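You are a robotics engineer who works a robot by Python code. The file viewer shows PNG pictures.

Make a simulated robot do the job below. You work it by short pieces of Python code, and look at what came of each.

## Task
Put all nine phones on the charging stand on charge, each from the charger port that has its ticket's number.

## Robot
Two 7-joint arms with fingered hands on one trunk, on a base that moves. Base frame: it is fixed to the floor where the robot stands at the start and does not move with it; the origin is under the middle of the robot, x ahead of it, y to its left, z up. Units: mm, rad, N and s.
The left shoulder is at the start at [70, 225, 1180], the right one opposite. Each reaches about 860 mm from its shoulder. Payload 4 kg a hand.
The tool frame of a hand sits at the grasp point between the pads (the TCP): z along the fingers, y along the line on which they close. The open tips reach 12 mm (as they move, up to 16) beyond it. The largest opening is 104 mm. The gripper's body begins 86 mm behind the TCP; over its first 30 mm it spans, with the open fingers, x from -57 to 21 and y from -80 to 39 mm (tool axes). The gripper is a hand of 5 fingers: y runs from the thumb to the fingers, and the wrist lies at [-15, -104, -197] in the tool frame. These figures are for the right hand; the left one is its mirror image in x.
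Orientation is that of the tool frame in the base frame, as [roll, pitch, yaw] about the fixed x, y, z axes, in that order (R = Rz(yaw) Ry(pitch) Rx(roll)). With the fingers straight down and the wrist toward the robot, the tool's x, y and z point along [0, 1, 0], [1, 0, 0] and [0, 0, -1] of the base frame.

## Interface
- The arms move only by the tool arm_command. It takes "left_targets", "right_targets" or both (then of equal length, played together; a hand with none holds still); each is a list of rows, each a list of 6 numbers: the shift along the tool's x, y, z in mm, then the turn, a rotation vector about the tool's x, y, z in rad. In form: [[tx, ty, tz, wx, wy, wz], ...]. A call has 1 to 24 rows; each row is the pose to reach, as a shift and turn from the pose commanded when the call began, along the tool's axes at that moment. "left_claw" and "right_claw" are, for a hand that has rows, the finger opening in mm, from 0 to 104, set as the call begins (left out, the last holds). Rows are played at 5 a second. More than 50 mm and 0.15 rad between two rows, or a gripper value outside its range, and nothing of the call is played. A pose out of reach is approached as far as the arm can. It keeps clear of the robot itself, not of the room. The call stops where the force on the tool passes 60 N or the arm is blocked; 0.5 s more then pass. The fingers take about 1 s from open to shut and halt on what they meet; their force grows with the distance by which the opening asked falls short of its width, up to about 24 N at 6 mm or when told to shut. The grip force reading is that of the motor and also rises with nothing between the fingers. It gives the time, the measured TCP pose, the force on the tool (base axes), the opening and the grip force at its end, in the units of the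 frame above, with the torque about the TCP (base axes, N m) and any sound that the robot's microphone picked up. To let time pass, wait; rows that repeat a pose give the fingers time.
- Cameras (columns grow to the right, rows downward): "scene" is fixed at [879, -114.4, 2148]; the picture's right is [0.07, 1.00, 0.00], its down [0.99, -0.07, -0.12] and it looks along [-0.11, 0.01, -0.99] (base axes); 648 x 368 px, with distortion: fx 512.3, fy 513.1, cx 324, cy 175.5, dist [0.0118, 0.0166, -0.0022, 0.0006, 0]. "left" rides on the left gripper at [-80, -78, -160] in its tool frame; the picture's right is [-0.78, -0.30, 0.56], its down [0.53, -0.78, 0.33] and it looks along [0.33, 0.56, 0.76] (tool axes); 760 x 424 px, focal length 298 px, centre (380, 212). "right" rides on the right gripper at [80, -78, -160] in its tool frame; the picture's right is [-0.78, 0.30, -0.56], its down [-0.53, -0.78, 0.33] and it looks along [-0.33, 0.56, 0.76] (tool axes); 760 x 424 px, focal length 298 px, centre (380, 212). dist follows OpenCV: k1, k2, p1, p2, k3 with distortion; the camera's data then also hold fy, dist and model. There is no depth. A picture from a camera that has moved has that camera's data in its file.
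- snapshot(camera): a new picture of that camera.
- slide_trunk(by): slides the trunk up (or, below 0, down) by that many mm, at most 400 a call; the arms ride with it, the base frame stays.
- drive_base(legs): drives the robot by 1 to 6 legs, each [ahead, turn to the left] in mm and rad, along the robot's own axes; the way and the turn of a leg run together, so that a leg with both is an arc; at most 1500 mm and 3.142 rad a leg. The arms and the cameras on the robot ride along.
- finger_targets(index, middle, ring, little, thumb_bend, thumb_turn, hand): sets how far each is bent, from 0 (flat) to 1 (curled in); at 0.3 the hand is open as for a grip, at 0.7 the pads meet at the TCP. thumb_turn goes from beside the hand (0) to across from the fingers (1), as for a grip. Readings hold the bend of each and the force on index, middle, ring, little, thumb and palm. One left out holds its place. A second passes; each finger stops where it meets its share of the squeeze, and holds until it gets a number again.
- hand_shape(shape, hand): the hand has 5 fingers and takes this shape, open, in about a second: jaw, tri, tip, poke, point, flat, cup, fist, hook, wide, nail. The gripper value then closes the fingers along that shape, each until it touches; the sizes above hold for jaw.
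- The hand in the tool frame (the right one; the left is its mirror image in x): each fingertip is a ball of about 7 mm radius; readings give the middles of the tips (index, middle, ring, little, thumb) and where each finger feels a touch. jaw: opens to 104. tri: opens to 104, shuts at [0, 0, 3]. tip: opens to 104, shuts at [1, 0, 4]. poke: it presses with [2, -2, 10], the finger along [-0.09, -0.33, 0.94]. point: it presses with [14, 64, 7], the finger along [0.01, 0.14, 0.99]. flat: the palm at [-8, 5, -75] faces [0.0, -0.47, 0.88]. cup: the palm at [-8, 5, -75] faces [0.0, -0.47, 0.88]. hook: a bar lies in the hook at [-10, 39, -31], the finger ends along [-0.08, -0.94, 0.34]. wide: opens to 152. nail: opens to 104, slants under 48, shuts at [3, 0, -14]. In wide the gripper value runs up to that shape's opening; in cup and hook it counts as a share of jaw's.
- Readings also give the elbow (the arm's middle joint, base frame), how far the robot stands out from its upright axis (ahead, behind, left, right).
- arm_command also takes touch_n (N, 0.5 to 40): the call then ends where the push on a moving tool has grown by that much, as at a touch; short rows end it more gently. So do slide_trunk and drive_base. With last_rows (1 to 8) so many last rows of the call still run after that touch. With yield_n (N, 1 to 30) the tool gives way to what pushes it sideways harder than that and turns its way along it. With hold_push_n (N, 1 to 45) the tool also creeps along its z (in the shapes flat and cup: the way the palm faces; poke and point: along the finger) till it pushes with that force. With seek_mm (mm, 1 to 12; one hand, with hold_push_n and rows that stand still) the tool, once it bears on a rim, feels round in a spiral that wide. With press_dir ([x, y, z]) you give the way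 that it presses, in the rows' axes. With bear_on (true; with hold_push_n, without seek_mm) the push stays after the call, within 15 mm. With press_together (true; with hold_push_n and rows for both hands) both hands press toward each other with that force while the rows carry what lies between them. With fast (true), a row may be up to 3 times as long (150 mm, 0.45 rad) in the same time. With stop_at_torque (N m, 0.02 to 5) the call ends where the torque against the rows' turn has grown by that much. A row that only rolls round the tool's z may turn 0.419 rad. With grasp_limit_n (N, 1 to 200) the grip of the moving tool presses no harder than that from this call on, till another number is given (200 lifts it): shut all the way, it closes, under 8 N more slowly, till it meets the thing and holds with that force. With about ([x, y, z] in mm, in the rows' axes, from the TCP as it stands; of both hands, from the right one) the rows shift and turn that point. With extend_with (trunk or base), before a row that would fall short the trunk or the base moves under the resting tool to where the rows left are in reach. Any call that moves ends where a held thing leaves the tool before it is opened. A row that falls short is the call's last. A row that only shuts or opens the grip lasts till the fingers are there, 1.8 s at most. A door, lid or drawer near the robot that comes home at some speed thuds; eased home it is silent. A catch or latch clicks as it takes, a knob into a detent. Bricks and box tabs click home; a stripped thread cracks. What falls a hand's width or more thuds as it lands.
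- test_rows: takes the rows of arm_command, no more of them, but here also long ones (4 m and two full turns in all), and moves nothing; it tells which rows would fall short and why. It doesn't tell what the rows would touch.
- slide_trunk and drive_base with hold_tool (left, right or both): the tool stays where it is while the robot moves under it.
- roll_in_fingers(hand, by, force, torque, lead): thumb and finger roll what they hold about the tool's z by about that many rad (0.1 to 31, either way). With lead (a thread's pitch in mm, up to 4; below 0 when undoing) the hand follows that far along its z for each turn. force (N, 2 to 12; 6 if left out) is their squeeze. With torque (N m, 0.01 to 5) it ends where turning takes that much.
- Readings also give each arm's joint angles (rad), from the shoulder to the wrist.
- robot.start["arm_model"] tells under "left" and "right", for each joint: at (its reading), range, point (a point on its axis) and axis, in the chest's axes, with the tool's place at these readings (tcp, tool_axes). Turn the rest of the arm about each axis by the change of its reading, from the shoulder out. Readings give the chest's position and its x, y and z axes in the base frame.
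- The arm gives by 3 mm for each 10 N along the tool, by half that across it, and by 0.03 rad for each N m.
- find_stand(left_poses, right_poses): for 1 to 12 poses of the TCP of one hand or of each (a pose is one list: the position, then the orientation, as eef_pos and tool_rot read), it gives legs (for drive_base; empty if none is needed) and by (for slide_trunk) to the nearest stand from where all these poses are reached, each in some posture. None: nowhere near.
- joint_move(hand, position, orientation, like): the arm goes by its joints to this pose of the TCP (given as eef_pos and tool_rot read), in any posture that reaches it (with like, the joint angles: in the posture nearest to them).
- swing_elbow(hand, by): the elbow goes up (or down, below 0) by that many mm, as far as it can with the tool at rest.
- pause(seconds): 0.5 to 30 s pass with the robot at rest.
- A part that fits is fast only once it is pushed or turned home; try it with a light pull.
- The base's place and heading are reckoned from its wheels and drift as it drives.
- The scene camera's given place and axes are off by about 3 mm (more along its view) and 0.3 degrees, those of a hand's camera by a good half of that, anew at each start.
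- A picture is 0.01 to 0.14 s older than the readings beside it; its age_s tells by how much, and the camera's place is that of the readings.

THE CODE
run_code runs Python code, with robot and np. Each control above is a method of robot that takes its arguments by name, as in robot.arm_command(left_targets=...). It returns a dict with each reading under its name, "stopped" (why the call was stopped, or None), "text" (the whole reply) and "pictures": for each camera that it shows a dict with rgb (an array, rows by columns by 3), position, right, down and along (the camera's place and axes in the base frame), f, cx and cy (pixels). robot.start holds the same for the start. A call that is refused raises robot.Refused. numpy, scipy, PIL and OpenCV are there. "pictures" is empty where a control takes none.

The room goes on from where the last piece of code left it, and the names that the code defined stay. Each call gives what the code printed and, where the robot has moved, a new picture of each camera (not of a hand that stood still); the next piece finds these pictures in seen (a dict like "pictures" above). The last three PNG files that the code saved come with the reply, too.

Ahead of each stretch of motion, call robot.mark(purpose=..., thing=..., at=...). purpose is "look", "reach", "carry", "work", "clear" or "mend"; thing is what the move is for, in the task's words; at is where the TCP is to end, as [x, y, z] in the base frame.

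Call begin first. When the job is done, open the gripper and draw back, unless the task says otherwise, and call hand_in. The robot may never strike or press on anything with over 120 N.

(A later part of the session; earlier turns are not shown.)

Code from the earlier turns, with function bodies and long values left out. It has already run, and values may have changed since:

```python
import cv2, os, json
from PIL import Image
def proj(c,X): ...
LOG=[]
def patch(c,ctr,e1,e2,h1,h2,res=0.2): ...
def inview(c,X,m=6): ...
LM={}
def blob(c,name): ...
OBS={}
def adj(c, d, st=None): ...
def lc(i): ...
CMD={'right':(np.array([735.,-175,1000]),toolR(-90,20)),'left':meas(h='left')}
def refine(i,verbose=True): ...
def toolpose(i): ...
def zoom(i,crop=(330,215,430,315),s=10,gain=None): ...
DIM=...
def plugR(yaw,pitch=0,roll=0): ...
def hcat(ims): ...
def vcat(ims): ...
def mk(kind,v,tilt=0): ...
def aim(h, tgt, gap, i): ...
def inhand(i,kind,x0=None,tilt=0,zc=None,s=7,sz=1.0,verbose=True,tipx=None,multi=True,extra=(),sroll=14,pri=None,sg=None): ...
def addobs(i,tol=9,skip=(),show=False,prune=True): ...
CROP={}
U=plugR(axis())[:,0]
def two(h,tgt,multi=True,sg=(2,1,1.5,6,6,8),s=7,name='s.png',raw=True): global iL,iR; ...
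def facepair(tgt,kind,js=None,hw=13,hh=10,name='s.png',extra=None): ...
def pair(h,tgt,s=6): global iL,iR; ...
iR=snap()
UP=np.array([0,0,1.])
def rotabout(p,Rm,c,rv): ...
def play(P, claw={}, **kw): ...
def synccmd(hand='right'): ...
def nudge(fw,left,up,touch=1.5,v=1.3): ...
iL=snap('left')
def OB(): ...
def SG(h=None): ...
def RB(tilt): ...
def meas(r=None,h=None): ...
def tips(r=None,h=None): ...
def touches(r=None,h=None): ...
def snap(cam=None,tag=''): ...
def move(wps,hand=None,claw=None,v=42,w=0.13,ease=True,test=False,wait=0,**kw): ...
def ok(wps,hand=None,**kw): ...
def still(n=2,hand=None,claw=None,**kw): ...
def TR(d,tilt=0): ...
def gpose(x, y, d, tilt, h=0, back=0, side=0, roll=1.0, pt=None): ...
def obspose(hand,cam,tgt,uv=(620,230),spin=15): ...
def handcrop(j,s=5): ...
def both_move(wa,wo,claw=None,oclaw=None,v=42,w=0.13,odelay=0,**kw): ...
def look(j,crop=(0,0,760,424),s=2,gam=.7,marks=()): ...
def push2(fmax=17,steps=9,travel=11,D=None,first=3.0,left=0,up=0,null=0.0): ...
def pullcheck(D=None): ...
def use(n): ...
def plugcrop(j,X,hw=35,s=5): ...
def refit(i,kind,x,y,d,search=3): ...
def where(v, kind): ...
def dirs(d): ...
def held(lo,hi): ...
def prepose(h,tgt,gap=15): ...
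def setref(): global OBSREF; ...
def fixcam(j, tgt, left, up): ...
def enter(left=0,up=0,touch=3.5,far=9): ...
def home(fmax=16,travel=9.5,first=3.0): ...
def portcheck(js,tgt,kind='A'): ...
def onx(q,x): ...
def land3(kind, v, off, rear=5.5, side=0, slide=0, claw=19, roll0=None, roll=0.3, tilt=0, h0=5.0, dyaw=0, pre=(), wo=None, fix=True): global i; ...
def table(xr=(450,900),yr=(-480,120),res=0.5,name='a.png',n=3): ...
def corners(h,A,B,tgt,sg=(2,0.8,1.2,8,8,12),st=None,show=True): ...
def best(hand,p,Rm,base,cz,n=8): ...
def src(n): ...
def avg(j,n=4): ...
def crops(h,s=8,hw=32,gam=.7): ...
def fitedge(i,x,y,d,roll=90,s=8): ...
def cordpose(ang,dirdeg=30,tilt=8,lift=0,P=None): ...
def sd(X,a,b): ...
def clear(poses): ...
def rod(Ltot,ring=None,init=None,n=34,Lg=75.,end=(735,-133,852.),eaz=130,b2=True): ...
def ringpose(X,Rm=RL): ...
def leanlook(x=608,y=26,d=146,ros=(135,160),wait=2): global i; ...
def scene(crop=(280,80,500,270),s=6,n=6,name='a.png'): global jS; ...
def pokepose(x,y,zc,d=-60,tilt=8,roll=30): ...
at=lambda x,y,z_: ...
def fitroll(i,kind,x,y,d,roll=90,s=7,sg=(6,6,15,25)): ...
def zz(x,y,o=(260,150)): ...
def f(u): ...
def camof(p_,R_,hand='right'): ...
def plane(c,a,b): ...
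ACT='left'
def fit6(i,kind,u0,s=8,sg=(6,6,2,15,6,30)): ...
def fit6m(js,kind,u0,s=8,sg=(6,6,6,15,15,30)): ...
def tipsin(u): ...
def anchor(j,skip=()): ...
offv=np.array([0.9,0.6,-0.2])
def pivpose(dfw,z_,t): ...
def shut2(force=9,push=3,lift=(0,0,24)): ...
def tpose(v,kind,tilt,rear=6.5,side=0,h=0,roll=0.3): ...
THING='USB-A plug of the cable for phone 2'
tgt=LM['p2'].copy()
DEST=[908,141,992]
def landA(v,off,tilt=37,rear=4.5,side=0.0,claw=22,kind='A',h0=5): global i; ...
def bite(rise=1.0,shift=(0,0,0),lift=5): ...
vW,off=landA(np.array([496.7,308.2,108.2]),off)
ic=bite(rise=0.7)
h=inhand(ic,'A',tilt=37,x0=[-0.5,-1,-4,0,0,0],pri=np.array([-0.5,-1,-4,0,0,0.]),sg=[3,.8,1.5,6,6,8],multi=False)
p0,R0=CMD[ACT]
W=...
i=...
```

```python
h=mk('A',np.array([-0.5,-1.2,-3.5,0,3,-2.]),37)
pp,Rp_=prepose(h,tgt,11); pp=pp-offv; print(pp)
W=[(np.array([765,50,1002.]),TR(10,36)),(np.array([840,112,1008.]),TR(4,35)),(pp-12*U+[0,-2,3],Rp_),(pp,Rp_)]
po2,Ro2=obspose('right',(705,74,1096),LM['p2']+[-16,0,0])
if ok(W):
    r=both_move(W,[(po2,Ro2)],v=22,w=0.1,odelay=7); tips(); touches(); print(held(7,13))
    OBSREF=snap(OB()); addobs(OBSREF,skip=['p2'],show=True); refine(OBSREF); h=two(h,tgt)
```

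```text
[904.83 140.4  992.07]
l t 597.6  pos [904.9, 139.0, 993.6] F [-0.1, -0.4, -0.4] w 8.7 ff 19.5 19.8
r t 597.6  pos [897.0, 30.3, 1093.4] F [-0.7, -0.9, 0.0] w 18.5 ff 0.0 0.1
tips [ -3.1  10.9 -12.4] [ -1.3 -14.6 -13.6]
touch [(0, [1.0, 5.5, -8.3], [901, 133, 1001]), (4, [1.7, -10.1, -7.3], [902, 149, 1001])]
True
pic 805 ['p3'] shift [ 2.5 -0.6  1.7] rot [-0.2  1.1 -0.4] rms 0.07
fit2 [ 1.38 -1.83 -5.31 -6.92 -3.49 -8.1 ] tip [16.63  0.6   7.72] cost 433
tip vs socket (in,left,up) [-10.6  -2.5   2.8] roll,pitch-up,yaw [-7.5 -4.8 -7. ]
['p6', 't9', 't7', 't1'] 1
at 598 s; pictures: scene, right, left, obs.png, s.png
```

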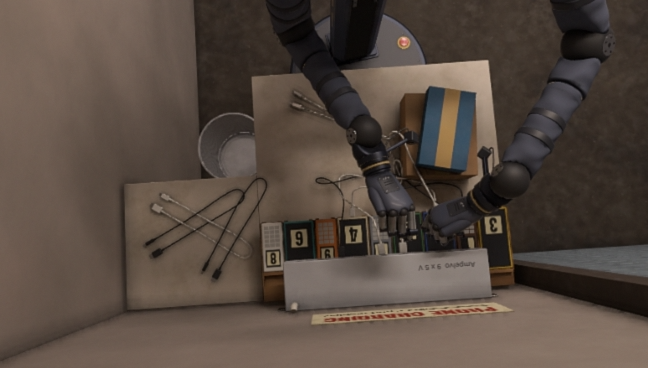

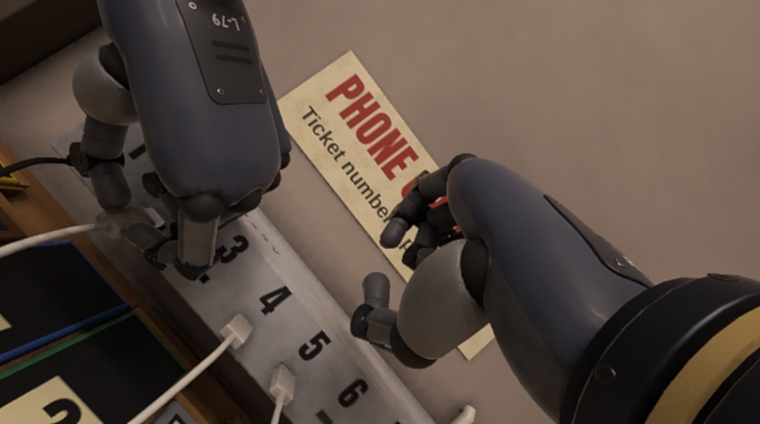

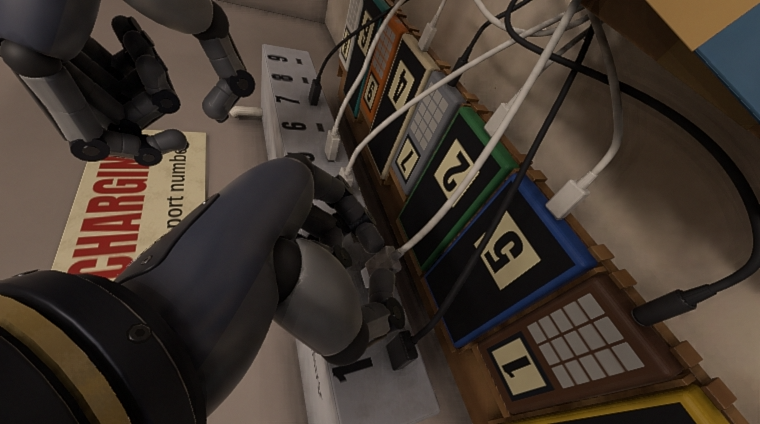

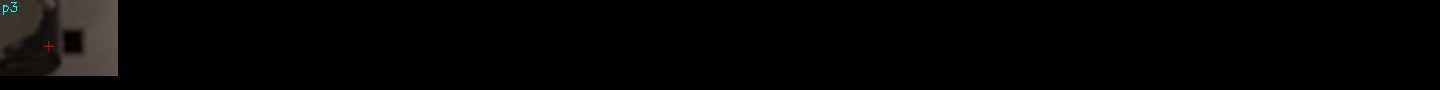

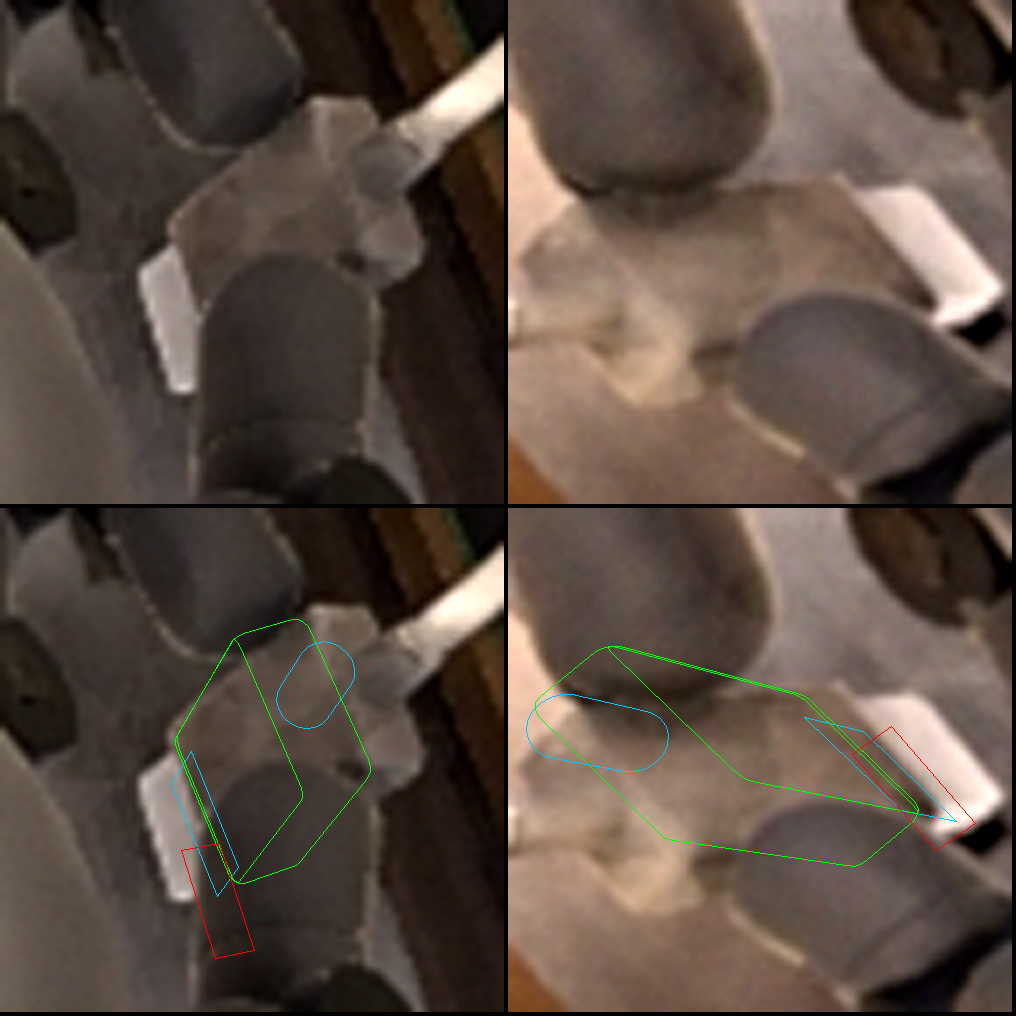

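```python
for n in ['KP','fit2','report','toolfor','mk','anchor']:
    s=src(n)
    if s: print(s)
Image.fromarray(vcat([look(iR,(0,0,760,424),1),look(iL,(0,0,760,424),1,marks=[LM[k] for k in LM if inview(lc(iL),LM[k],5)])])).save('a.png')
Image.fromarray(look(805,(0,0,760,424),2,marks=[LM[k] for k in LM if inview(lc(805),LM[k],5)])).save('b.png')
```

```text
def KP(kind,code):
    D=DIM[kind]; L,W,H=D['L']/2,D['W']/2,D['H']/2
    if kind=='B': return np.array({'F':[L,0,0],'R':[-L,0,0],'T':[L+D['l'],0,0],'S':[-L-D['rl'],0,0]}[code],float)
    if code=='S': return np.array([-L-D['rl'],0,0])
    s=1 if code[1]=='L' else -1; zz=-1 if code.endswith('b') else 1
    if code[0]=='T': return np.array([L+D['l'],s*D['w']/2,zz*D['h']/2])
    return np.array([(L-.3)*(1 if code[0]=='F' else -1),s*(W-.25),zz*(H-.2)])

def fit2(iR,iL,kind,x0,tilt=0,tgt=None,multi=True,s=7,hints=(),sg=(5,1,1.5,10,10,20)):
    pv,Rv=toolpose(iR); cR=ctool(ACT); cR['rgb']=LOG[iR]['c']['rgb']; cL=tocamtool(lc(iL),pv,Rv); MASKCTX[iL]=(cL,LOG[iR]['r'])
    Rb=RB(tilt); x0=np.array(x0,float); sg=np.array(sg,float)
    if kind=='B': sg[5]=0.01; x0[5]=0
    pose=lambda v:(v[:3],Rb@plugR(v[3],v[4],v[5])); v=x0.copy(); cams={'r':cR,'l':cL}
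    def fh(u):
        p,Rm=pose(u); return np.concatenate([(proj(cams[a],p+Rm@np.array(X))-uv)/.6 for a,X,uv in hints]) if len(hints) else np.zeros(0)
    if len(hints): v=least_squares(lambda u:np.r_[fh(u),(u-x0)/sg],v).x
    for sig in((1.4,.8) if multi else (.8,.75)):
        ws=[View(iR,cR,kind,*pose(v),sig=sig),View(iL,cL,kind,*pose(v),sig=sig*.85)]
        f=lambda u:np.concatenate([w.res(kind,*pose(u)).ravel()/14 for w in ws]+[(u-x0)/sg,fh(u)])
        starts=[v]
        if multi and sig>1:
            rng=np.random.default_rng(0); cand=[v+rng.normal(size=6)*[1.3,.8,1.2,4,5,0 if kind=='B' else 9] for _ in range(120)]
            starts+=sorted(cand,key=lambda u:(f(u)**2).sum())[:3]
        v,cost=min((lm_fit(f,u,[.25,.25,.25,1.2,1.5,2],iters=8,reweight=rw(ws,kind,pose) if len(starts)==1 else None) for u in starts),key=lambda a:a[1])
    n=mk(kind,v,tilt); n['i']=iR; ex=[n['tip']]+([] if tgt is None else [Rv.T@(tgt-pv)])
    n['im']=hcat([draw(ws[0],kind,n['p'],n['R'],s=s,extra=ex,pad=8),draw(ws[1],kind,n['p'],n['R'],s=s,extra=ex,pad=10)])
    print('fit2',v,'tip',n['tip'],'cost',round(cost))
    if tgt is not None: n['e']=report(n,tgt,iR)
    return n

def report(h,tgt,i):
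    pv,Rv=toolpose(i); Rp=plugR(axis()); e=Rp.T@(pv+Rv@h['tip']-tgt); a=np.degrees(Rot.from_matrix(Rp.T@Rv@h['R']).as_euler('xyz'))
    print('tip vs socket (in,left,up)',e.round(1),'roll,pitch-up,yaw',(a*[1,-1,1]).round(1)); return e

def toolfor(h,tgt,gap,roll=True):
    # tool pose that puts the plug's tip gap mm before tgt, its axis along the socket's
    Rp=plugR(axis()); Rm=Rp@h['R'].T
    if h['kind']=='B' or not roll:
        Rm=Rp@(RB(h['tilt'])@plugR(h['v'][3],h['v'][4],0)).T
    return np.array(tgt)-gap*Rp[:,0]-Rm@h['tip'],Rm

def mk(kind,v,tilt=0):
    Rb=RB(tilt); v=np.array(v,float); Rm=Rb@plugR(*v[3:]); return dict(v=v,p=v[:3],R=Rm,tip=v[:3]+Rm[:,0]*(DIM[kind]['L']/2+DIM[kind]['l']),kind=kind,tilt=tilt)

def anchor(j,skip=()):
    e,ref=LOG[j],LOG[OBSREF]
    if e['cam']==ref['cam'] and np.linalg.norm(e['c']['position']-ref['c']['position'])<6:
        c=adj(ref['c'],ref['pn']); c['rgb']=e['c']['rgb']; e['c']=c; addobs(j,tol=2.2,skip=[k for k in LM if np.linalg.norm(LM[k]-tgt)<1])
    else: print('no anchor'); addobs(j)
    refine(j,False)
at 598 s; pictures: a.png, b.png
```

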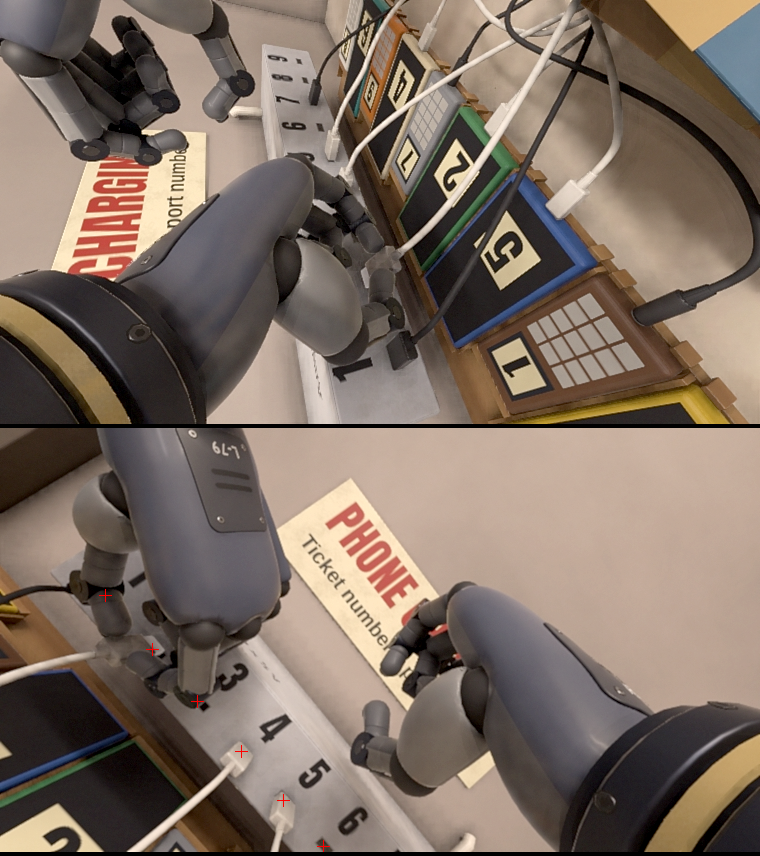

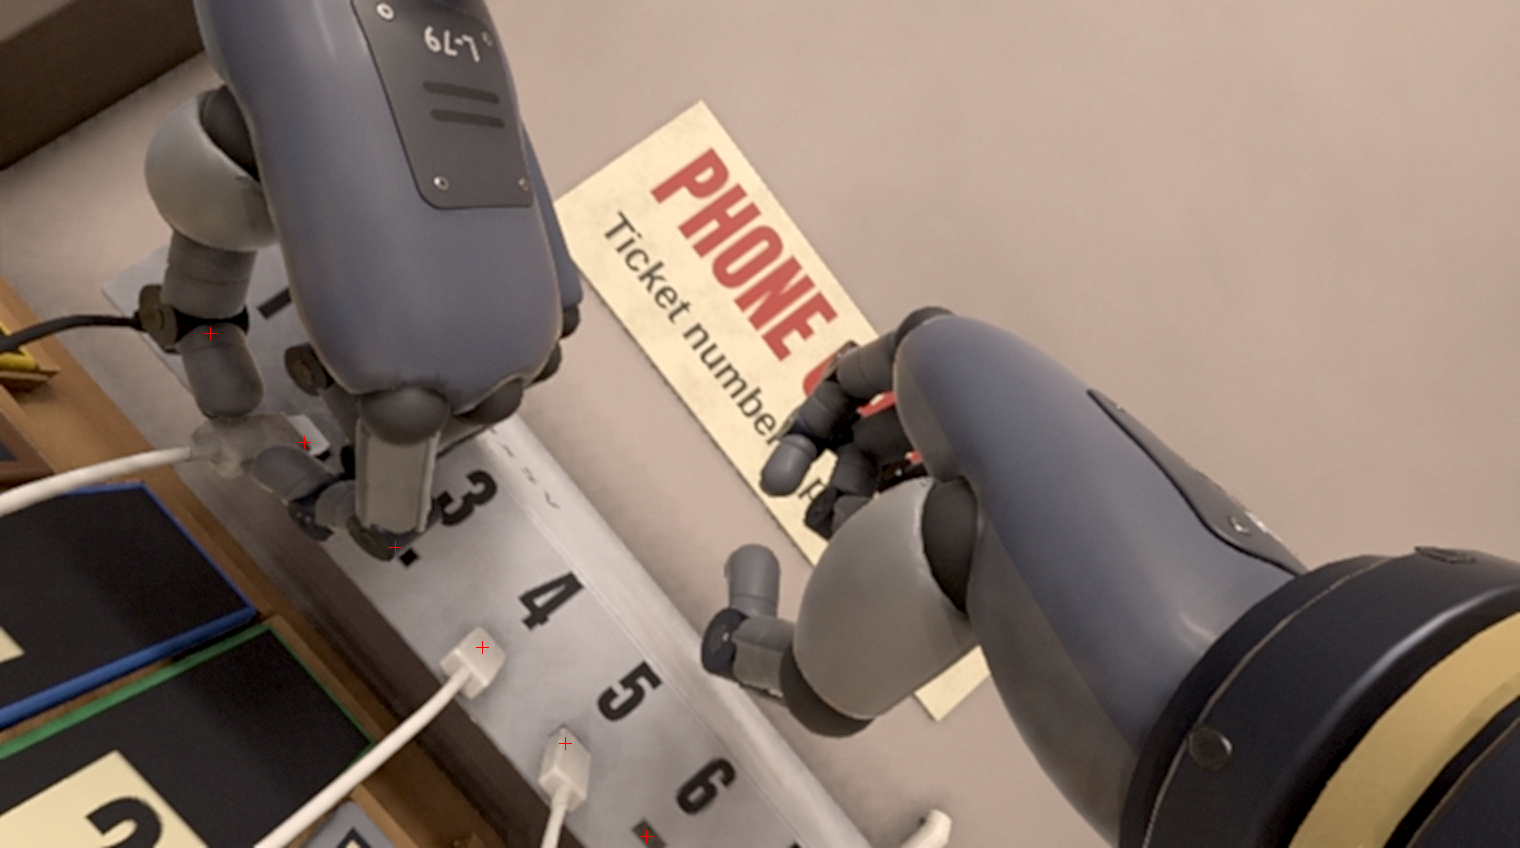

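```python
for j in (805,807):
    for k in [k for k in OBS if k[0]==j]: OBS.pop(k)
LOG[805]['pn']=np.zeros(6)
c=lc(805)
ims=[]
for n in ['p6','p3','p2','p4','p5']:
    im,X=patch(c,LM[n],[0,-1,0],[0,0,-1],14,10,0.08); g=im.astype(float); im=(255*np.clip(g/np.percentile(g,98),0,1)**0.75).astype(np.uint8).copy()
    cx,cy=int(14/.08),int(10/.08); cv2.rectangle(im,(cx-int(6.55/.08),cy-int(2.6/.08)),(cx+int(6.55/.08),cy+int(2.6/.08)),(255,0,0),1); cv2.putText(im,n,(4,14),0,.5,(0,255,255),1); ims.append(im)
Image.fromarray(vcat([hcat(ims[:3]),hcat(ims[3:])])).save('a.png')
print(blob(c,'p6')[0] if blob(c,'p6') else None,proj(c,LM['p6']))
Image.fromarray(hcat([zoom(j,CROP[j][:4],CROP[j][4]) for j in (iR,iL)])).save('s.png'); print(CROP[iR],CROP[iL])
```

```text
[329.63 429.48] [326.6  417.89]
(np.int64(341), np.int64(232), np.int64(413), np.int64(304), 7) (np.int64(94), np.int64(181), np.int64(166), np.int64(253), 7)
at 598 s; pictures: a.png, s.png
```

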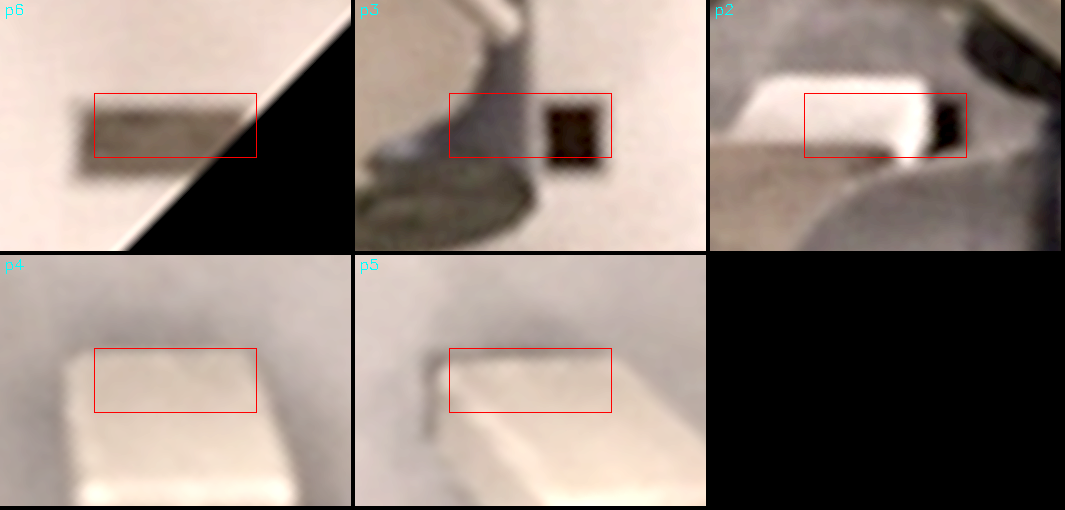

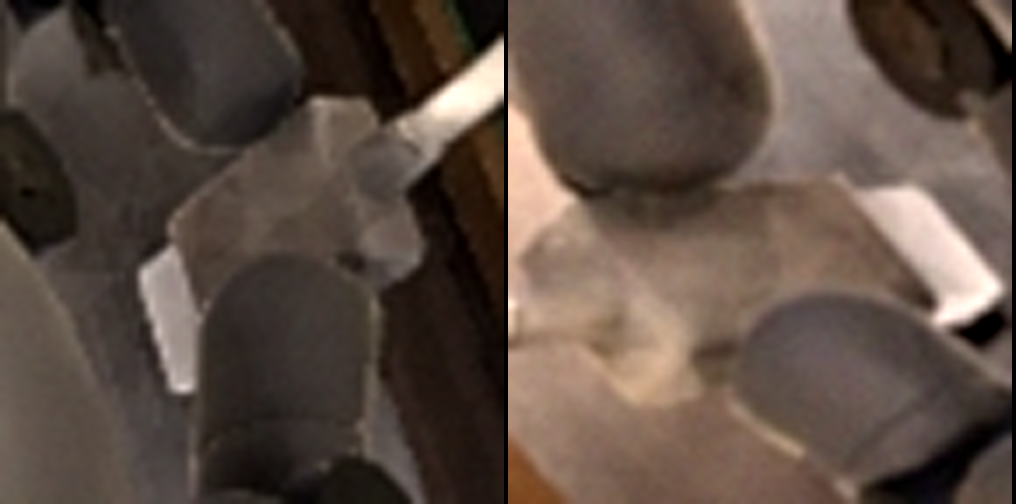

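```python
c=lc(805)
for n,d in {'p6':[0,1.1,-1.3],'p3':[0,1.0,-.85],'p2':[0,.45,-.5]}.items(): OBS[(805,n)]=proj(c,LM[n]+np.array(d))
refine(805)
ref=LOG[805]; e=LOG[807]; c=adj(ref['c'],ref['pn']); c['rgb']=e['c']['rgb']; e['c']=c; e['pn']=np.zeros(6)
h0=mk('A',[1.0,-1,-3.7,0,10,0],37)
h=corners(h0,{'FR':(170,218),'RR':(312,100),'RRb':(368,100),'RLb':(423,258),'TR':(140,268),'TL':(170,392),'S':(415,150,2)},{'FL':(838,177),'FR':(937,308),'TL':(917,187),'TR':(1002,287),'RL':(590,200,2),'RR':(700,350,2),'RLb':(520,262,2),'RRb':(650,403,2)},tgt)
facepair(tgt,'A',name='a.png')
```

```text
pic 805 ['p6', 'p3', 'p2'] shift [1.5 0.8 1. ] rot [ 1.  -0.1 -2.1] rms 0.25
corners [ 0.04 -1.11 -2.91 -3.87 16.48 -0.59] tool shift [ 0.5   0.92 -0.34] tip [18.92  0.2   4.15] res 1.4
tip vs socket (in,left,up) [-10.3  -1.2   6.7] roll,pitch-up,yaw [ 0.1 15.2 -4.2]
at 598 s; pictures: o.png, a.png
```

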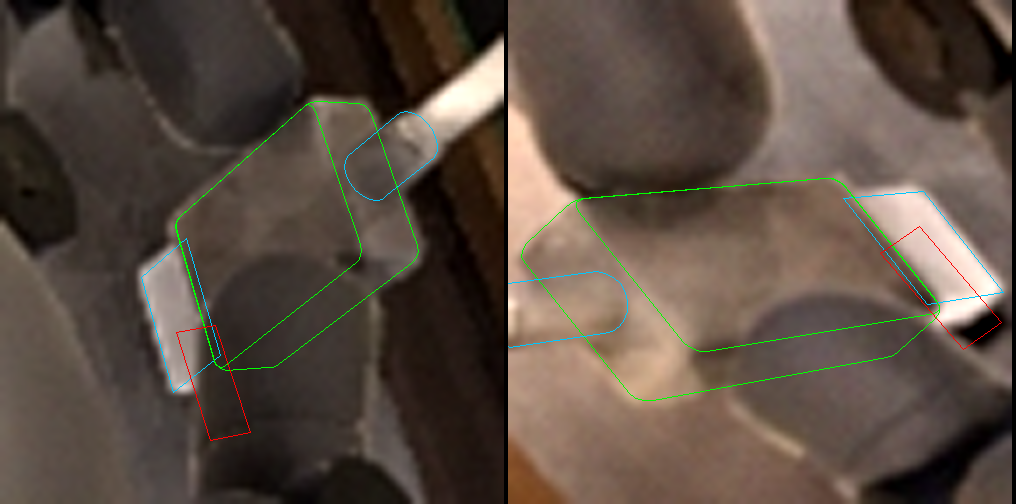

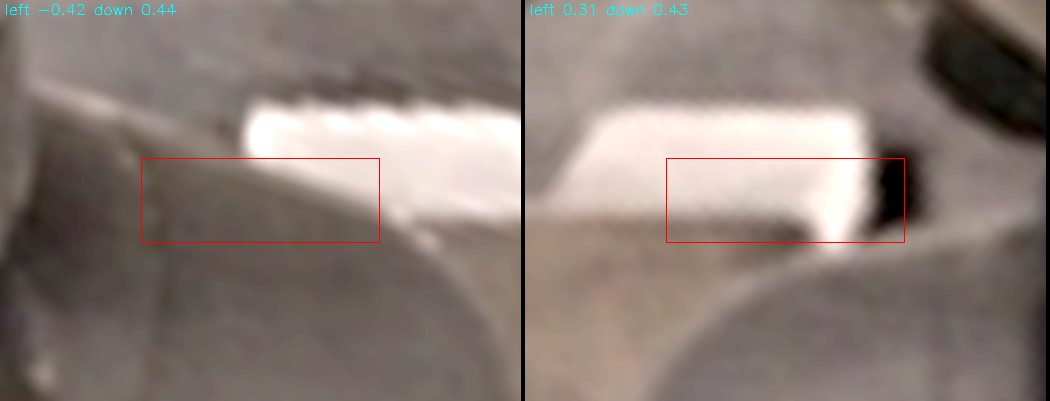

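```python
robot.mark(purpose='carry',thing=THING,at=[913,140,990])
hq=dict(h); hq['R']=RB(30)@plugR(h['v'][3],0,h['v'][5])
p_,R_=aim(hq,tgt,3.0,iR); print(p_,CMD[ACT][0])
r=move([(p_-3*U,R_),(p_,R_)],v=7,w=0.07,touch_n=2.5); tips(); pair(h,tgt)
```

```text
[911.46 140.25 987.16] [904.83 140.4  992.07]
l t 598.8  pos [912.2, 140.6, 989.4] F [0.1, -0.3, 0.9] w 8.7 ff 19.5 19.8
tips [ -3.1  10.9 -12.4] [ -1.9 -14.1 -14. ]
tool [913.   141.73 988.6 ] cmd [911.46 140.25 987.16]
tip vs socket (in,left,up) [-3.1  0.5  0. ] roll,pitch-up,yaw [-0.2  9.5 -0.2]
at 599 s; pictures: scene, left, s.png
```

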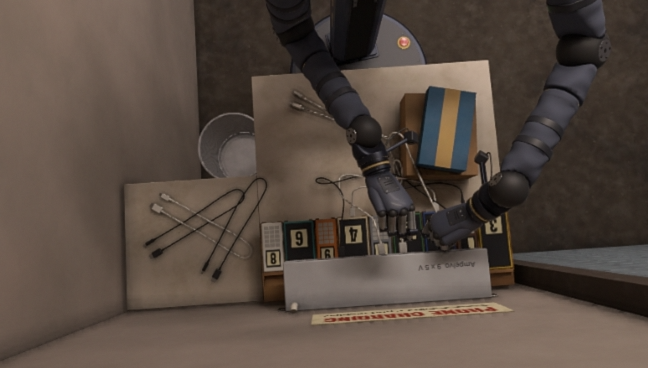

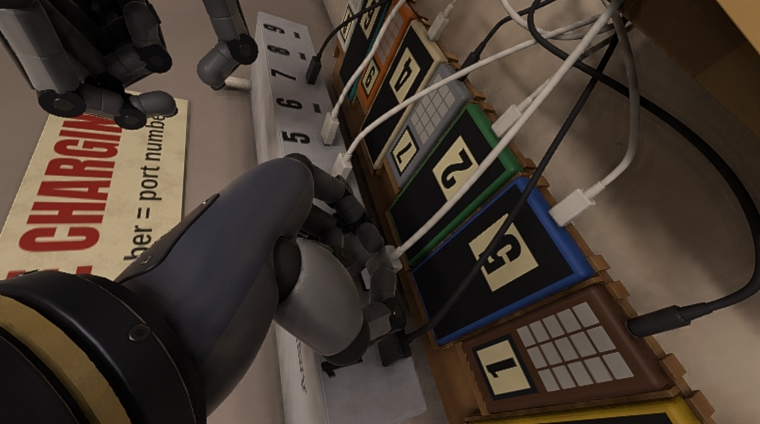

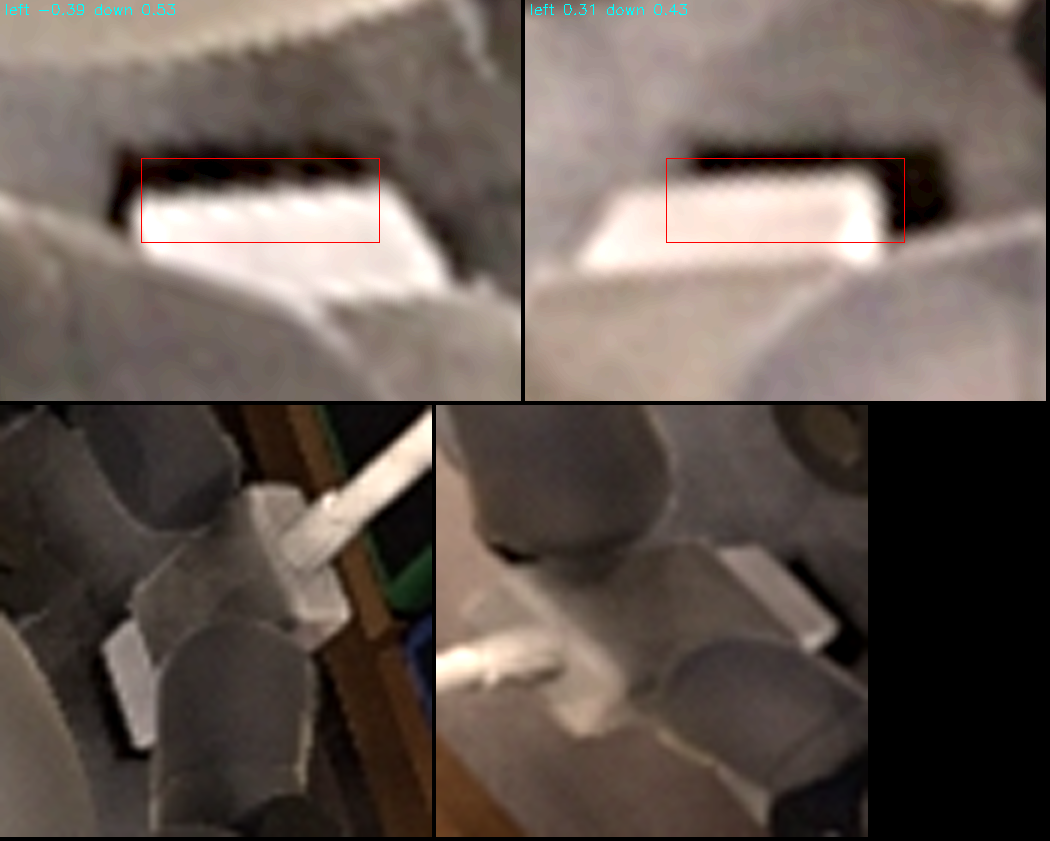

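```python
robot.mark(purpose='work',thing=THING,at=[917,139,988])
r=nudge(4.5,-1.5,-1.1); pair(h,tgt)
```

```text
l t 600.1  pos [915.4, 139.0, 987.5] F [-0.4, 1.1, -0.6] w 8.7 ff 19.4 19.8
tips [ -3.1  10.9 -12.4] [ -1.9 -14.1 -14. ]
tool [915.75 139.2  987.8 ] cmd [915.95 138.72 986.06]
tip vs socket (in,left,up) [-0.3 -2.  -0.7] roll,pitch-up,yaw [-0.1  9.6 -0.1]
at 600 s; pictures: scene, left, s.png
```

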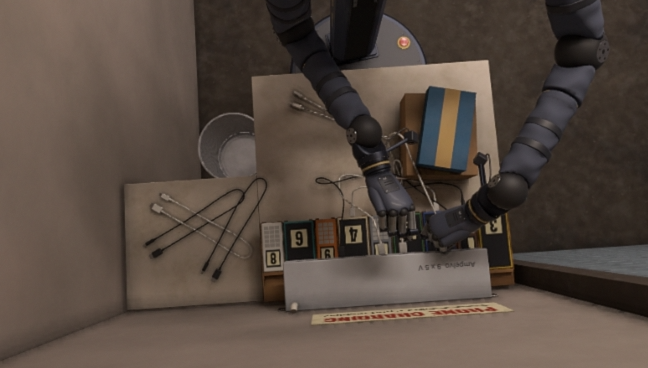

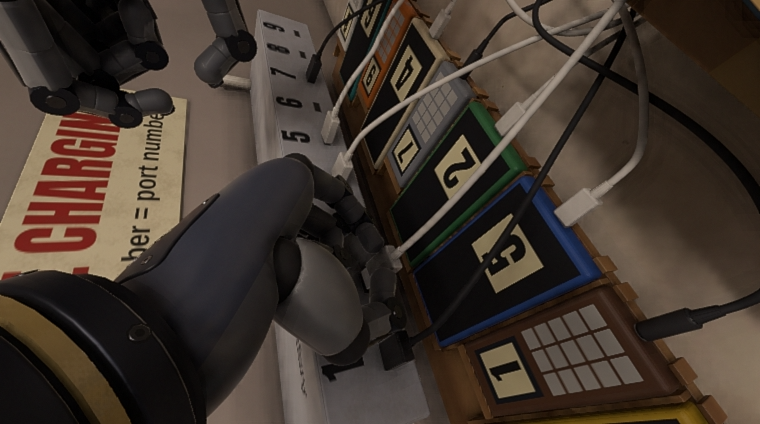

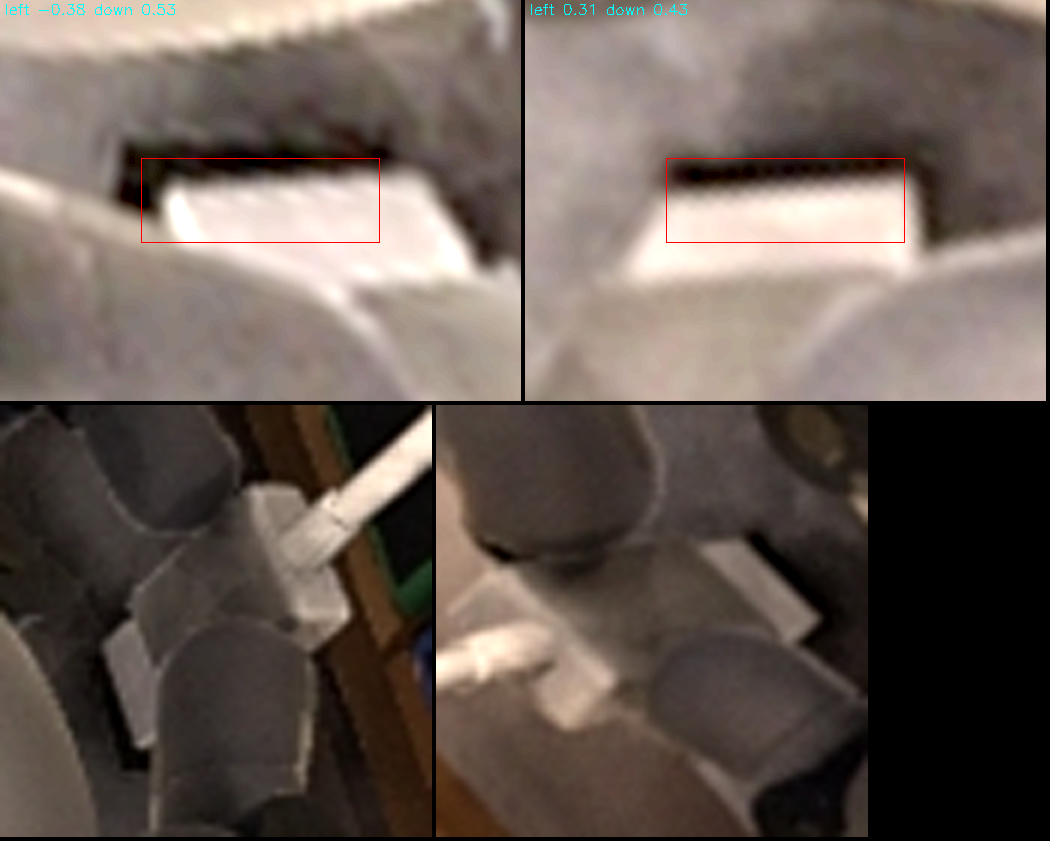

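```python
r=enter(0.5,-0.4,touch=3.5,far=10); touches(); pair(h,tgt)
```

```text
l t 601.9 stopped in row 7 touch pos [919.9, 139.4, 987.3] F [-0.1, 0.8, -0.1] w 8.4 ff 16.9 18.9 [16.9, 0.0, 1.2, 0.0, 18.9, 0.1]
tips [ -4.6  11.2 -13.4] [ -2.6 -14.5 -14.2]
in 4.5
touch [(0, [-1.8, 6.1, -7.1], [915, 133, 992]), (2, [35.7, 17.9, -32.2], [936, 122, 1033]), (4, [-0.4, -9.9, -6.7], [916, 149, 993])]
tool [920.09 140.13 987.  ] cmd [919.9  139.22 985.66]
tip vs socket (in,left,up) [ 4.  -1.  -1.5] roll,pitch-up,yaw [-0.1  9.7 -0.1]
at 602 s; pictures: scene, left, s.png
```

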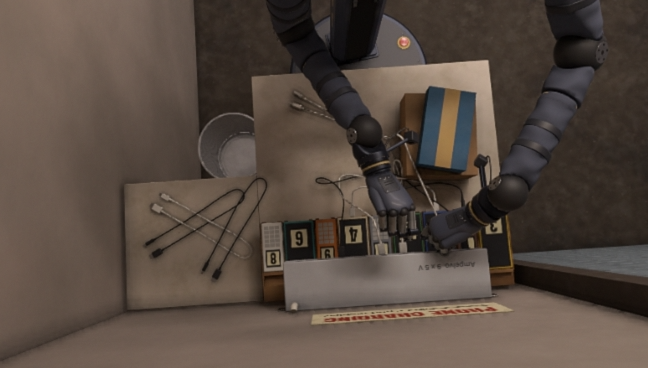

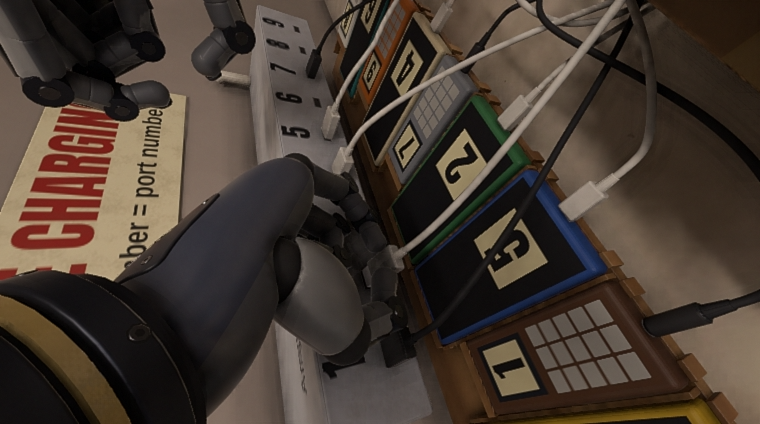

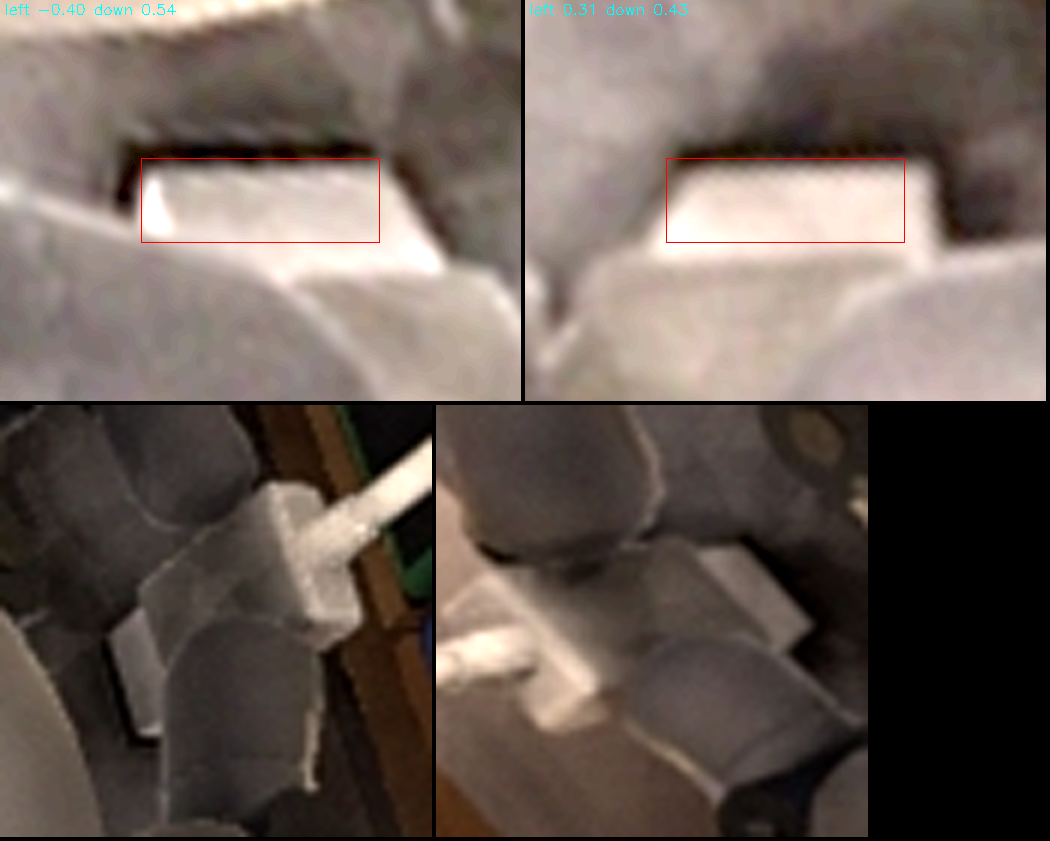

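```python
CMD[ACT]=(synccmd(ACT),meas(None,ACT)[1]) if False else CMD[ACT]
p0,R0=CMD[ACT]; c=p0+R0@(h['tip']+[-1.2,0,-0.6]); ax=R0[:,1]*SG(); P=[]
for k,(dg,fw,up) in enumerate([(2,0,.5),(4,0.3,.7),(4,1.6,.7),(4,2.8,.7)]):
    p,Rm=rotabout(p0,R0,c,-np.radians(dg)*ax); P.append((p+fw*U+up*UP,Rm))
r=play({ACT:P}); tips(); touches(); pair(h,tgt)
```

```text
l t 602.9  pos [919.9, 139.9, 986.2] F [-3.3, 2.1, -0.7] w 8.3 ff 17.4 20.3
tips [ -4.6  11.2 -13.4] [ -2.6 -14.5 -14.2]
touch [(0, [-3.0, 5.6, -7.3], [914, 134, 990]), (4, [-0.1, -10.2, -7.5], [915, 150, 993])]
tool [920.94 140.07 986.02] cmd [923.14 139.25 985.17]
tip vs socket (in,left,up) [ 4.5 -1.  -1.3] roll,pitch-up,yaw [ 0.2 13.3 -0. ]
at 603 s; pictures: scene, left, s.png
```

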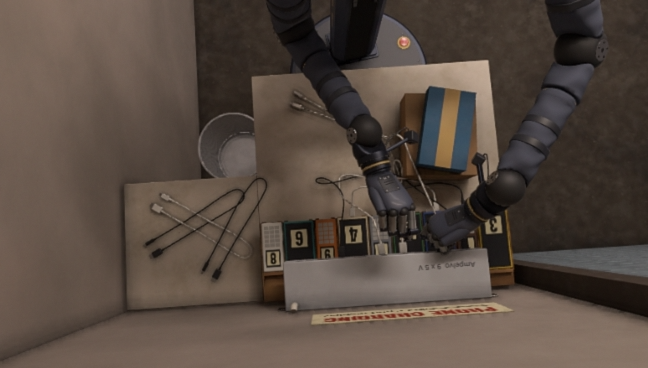

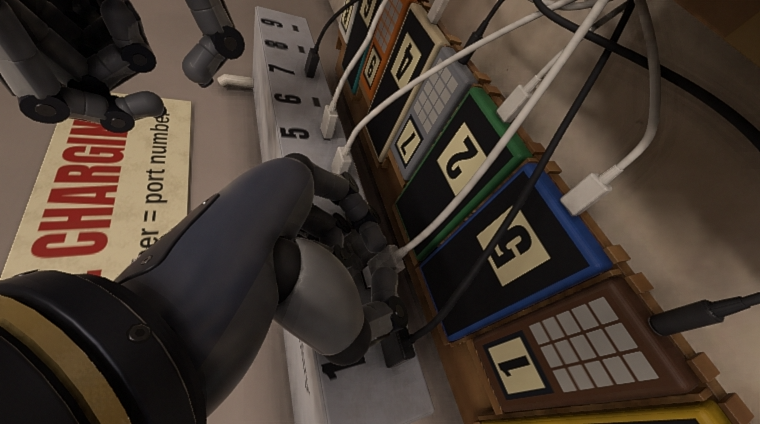

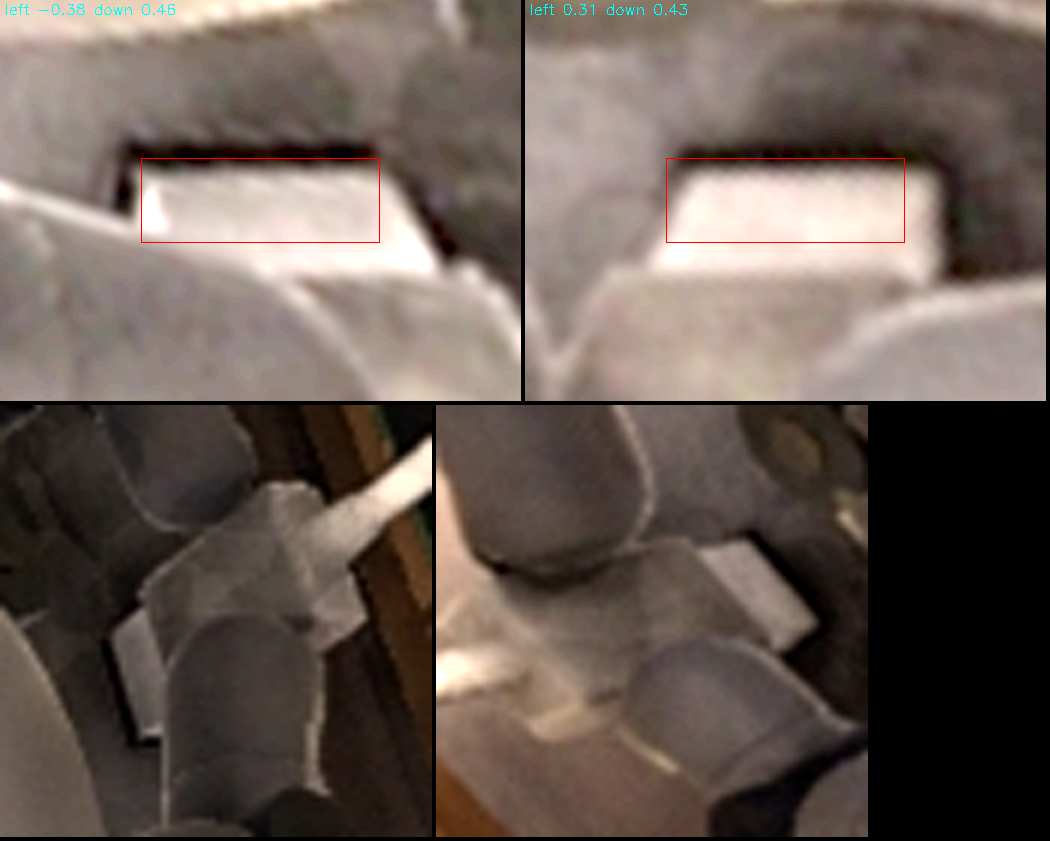

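```python
p0,R0=CMD[ACT]
r=play({ACT:[(p0-2.8*U+0.6*UP,R0),(p0-2.8*U+0.9*UP,R0),(p0-1.5*U+0.9*UP,R0),(p0-0.2*U+0.8*UP,R0),(p0+1.0*U+0.7*UP,R0)]}); tips(); touches(); pair(h,tgt)
```

```text
l t 604.1  pos [920.8, 139.2, 986.5] F [-5.9, 2.3, -2.1] w 8.3 ff 17.5 22.1
tips [ -4.6  11.2 -13.4] [ -2.6 -14.5 -14.2]
touch [(0, [-3.4, 6.2, -7.5], [914, 132, 991]), (4, [-0.9, -10.3, -7.2], [915, 149, 992])]
tool [921.87 140.31 987.12] cmd [924.14 139.24 985.87]
tip vs socket (in,left,up) [ 5.4 -0.8 -0.3] roll,pitch-up,yaw [ 0.2 13.2 -0. ]
at 604 s; pictures: scene, s.png
```

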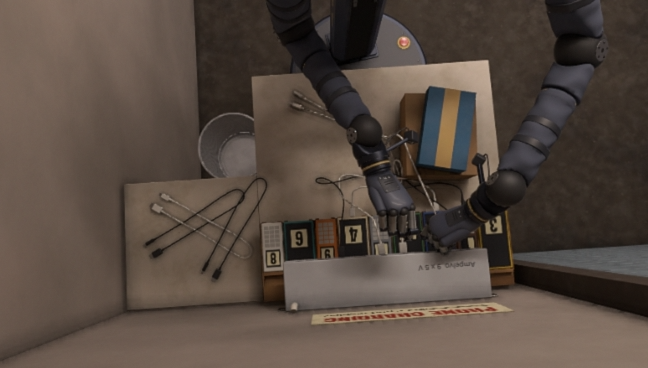

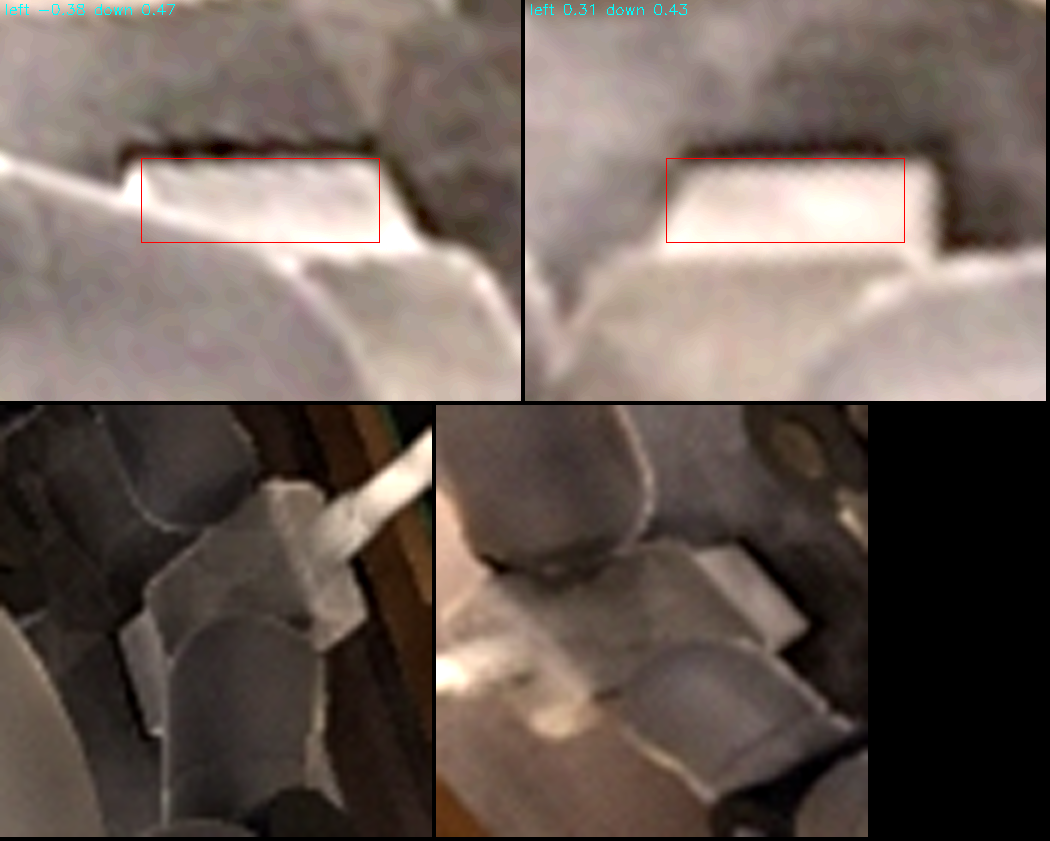

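```python
got=push2(fmax=12,steps=3,first=2.0,left=0.5,up=-0.4); pair(h,tgt)
```

```text
l t 604.6  pos [921.2, 139.1, 986.4] F [-8.9, 2.6, -1.2] w 8.4 ff 18.3 22.6
l t 605.2  pos [921.4, 139.7, 986.9] F [-12.3, 3.0, -0.6] w 8.5 ff 18.5 22.5 [18.5, 0.0, 1.2, 0.0, 22.5, 0.0]
travel 0.6
tips [ -4.6  11.2 -13.4] [ -4.4 -15.6 -13.5]
touch [(0, [-3.0, 6.5, -7.0], [915, 133, 991]), (2, [34.8, 18.3, -32.1], [934, 121, 1033]), (4, [-1.5, -9.9, -6.8], [916, 149, 992])]
tool [922.74 140.06 987.47] cmd [927.77 139.72 985.47]
tip vs socket (in,left,up) [ 6.3 -1.   0.1] roll,pitch-up,yaw [ 0.2 13.2  0. ]
at 605 s; pictures: scene, t.png, s.png
```

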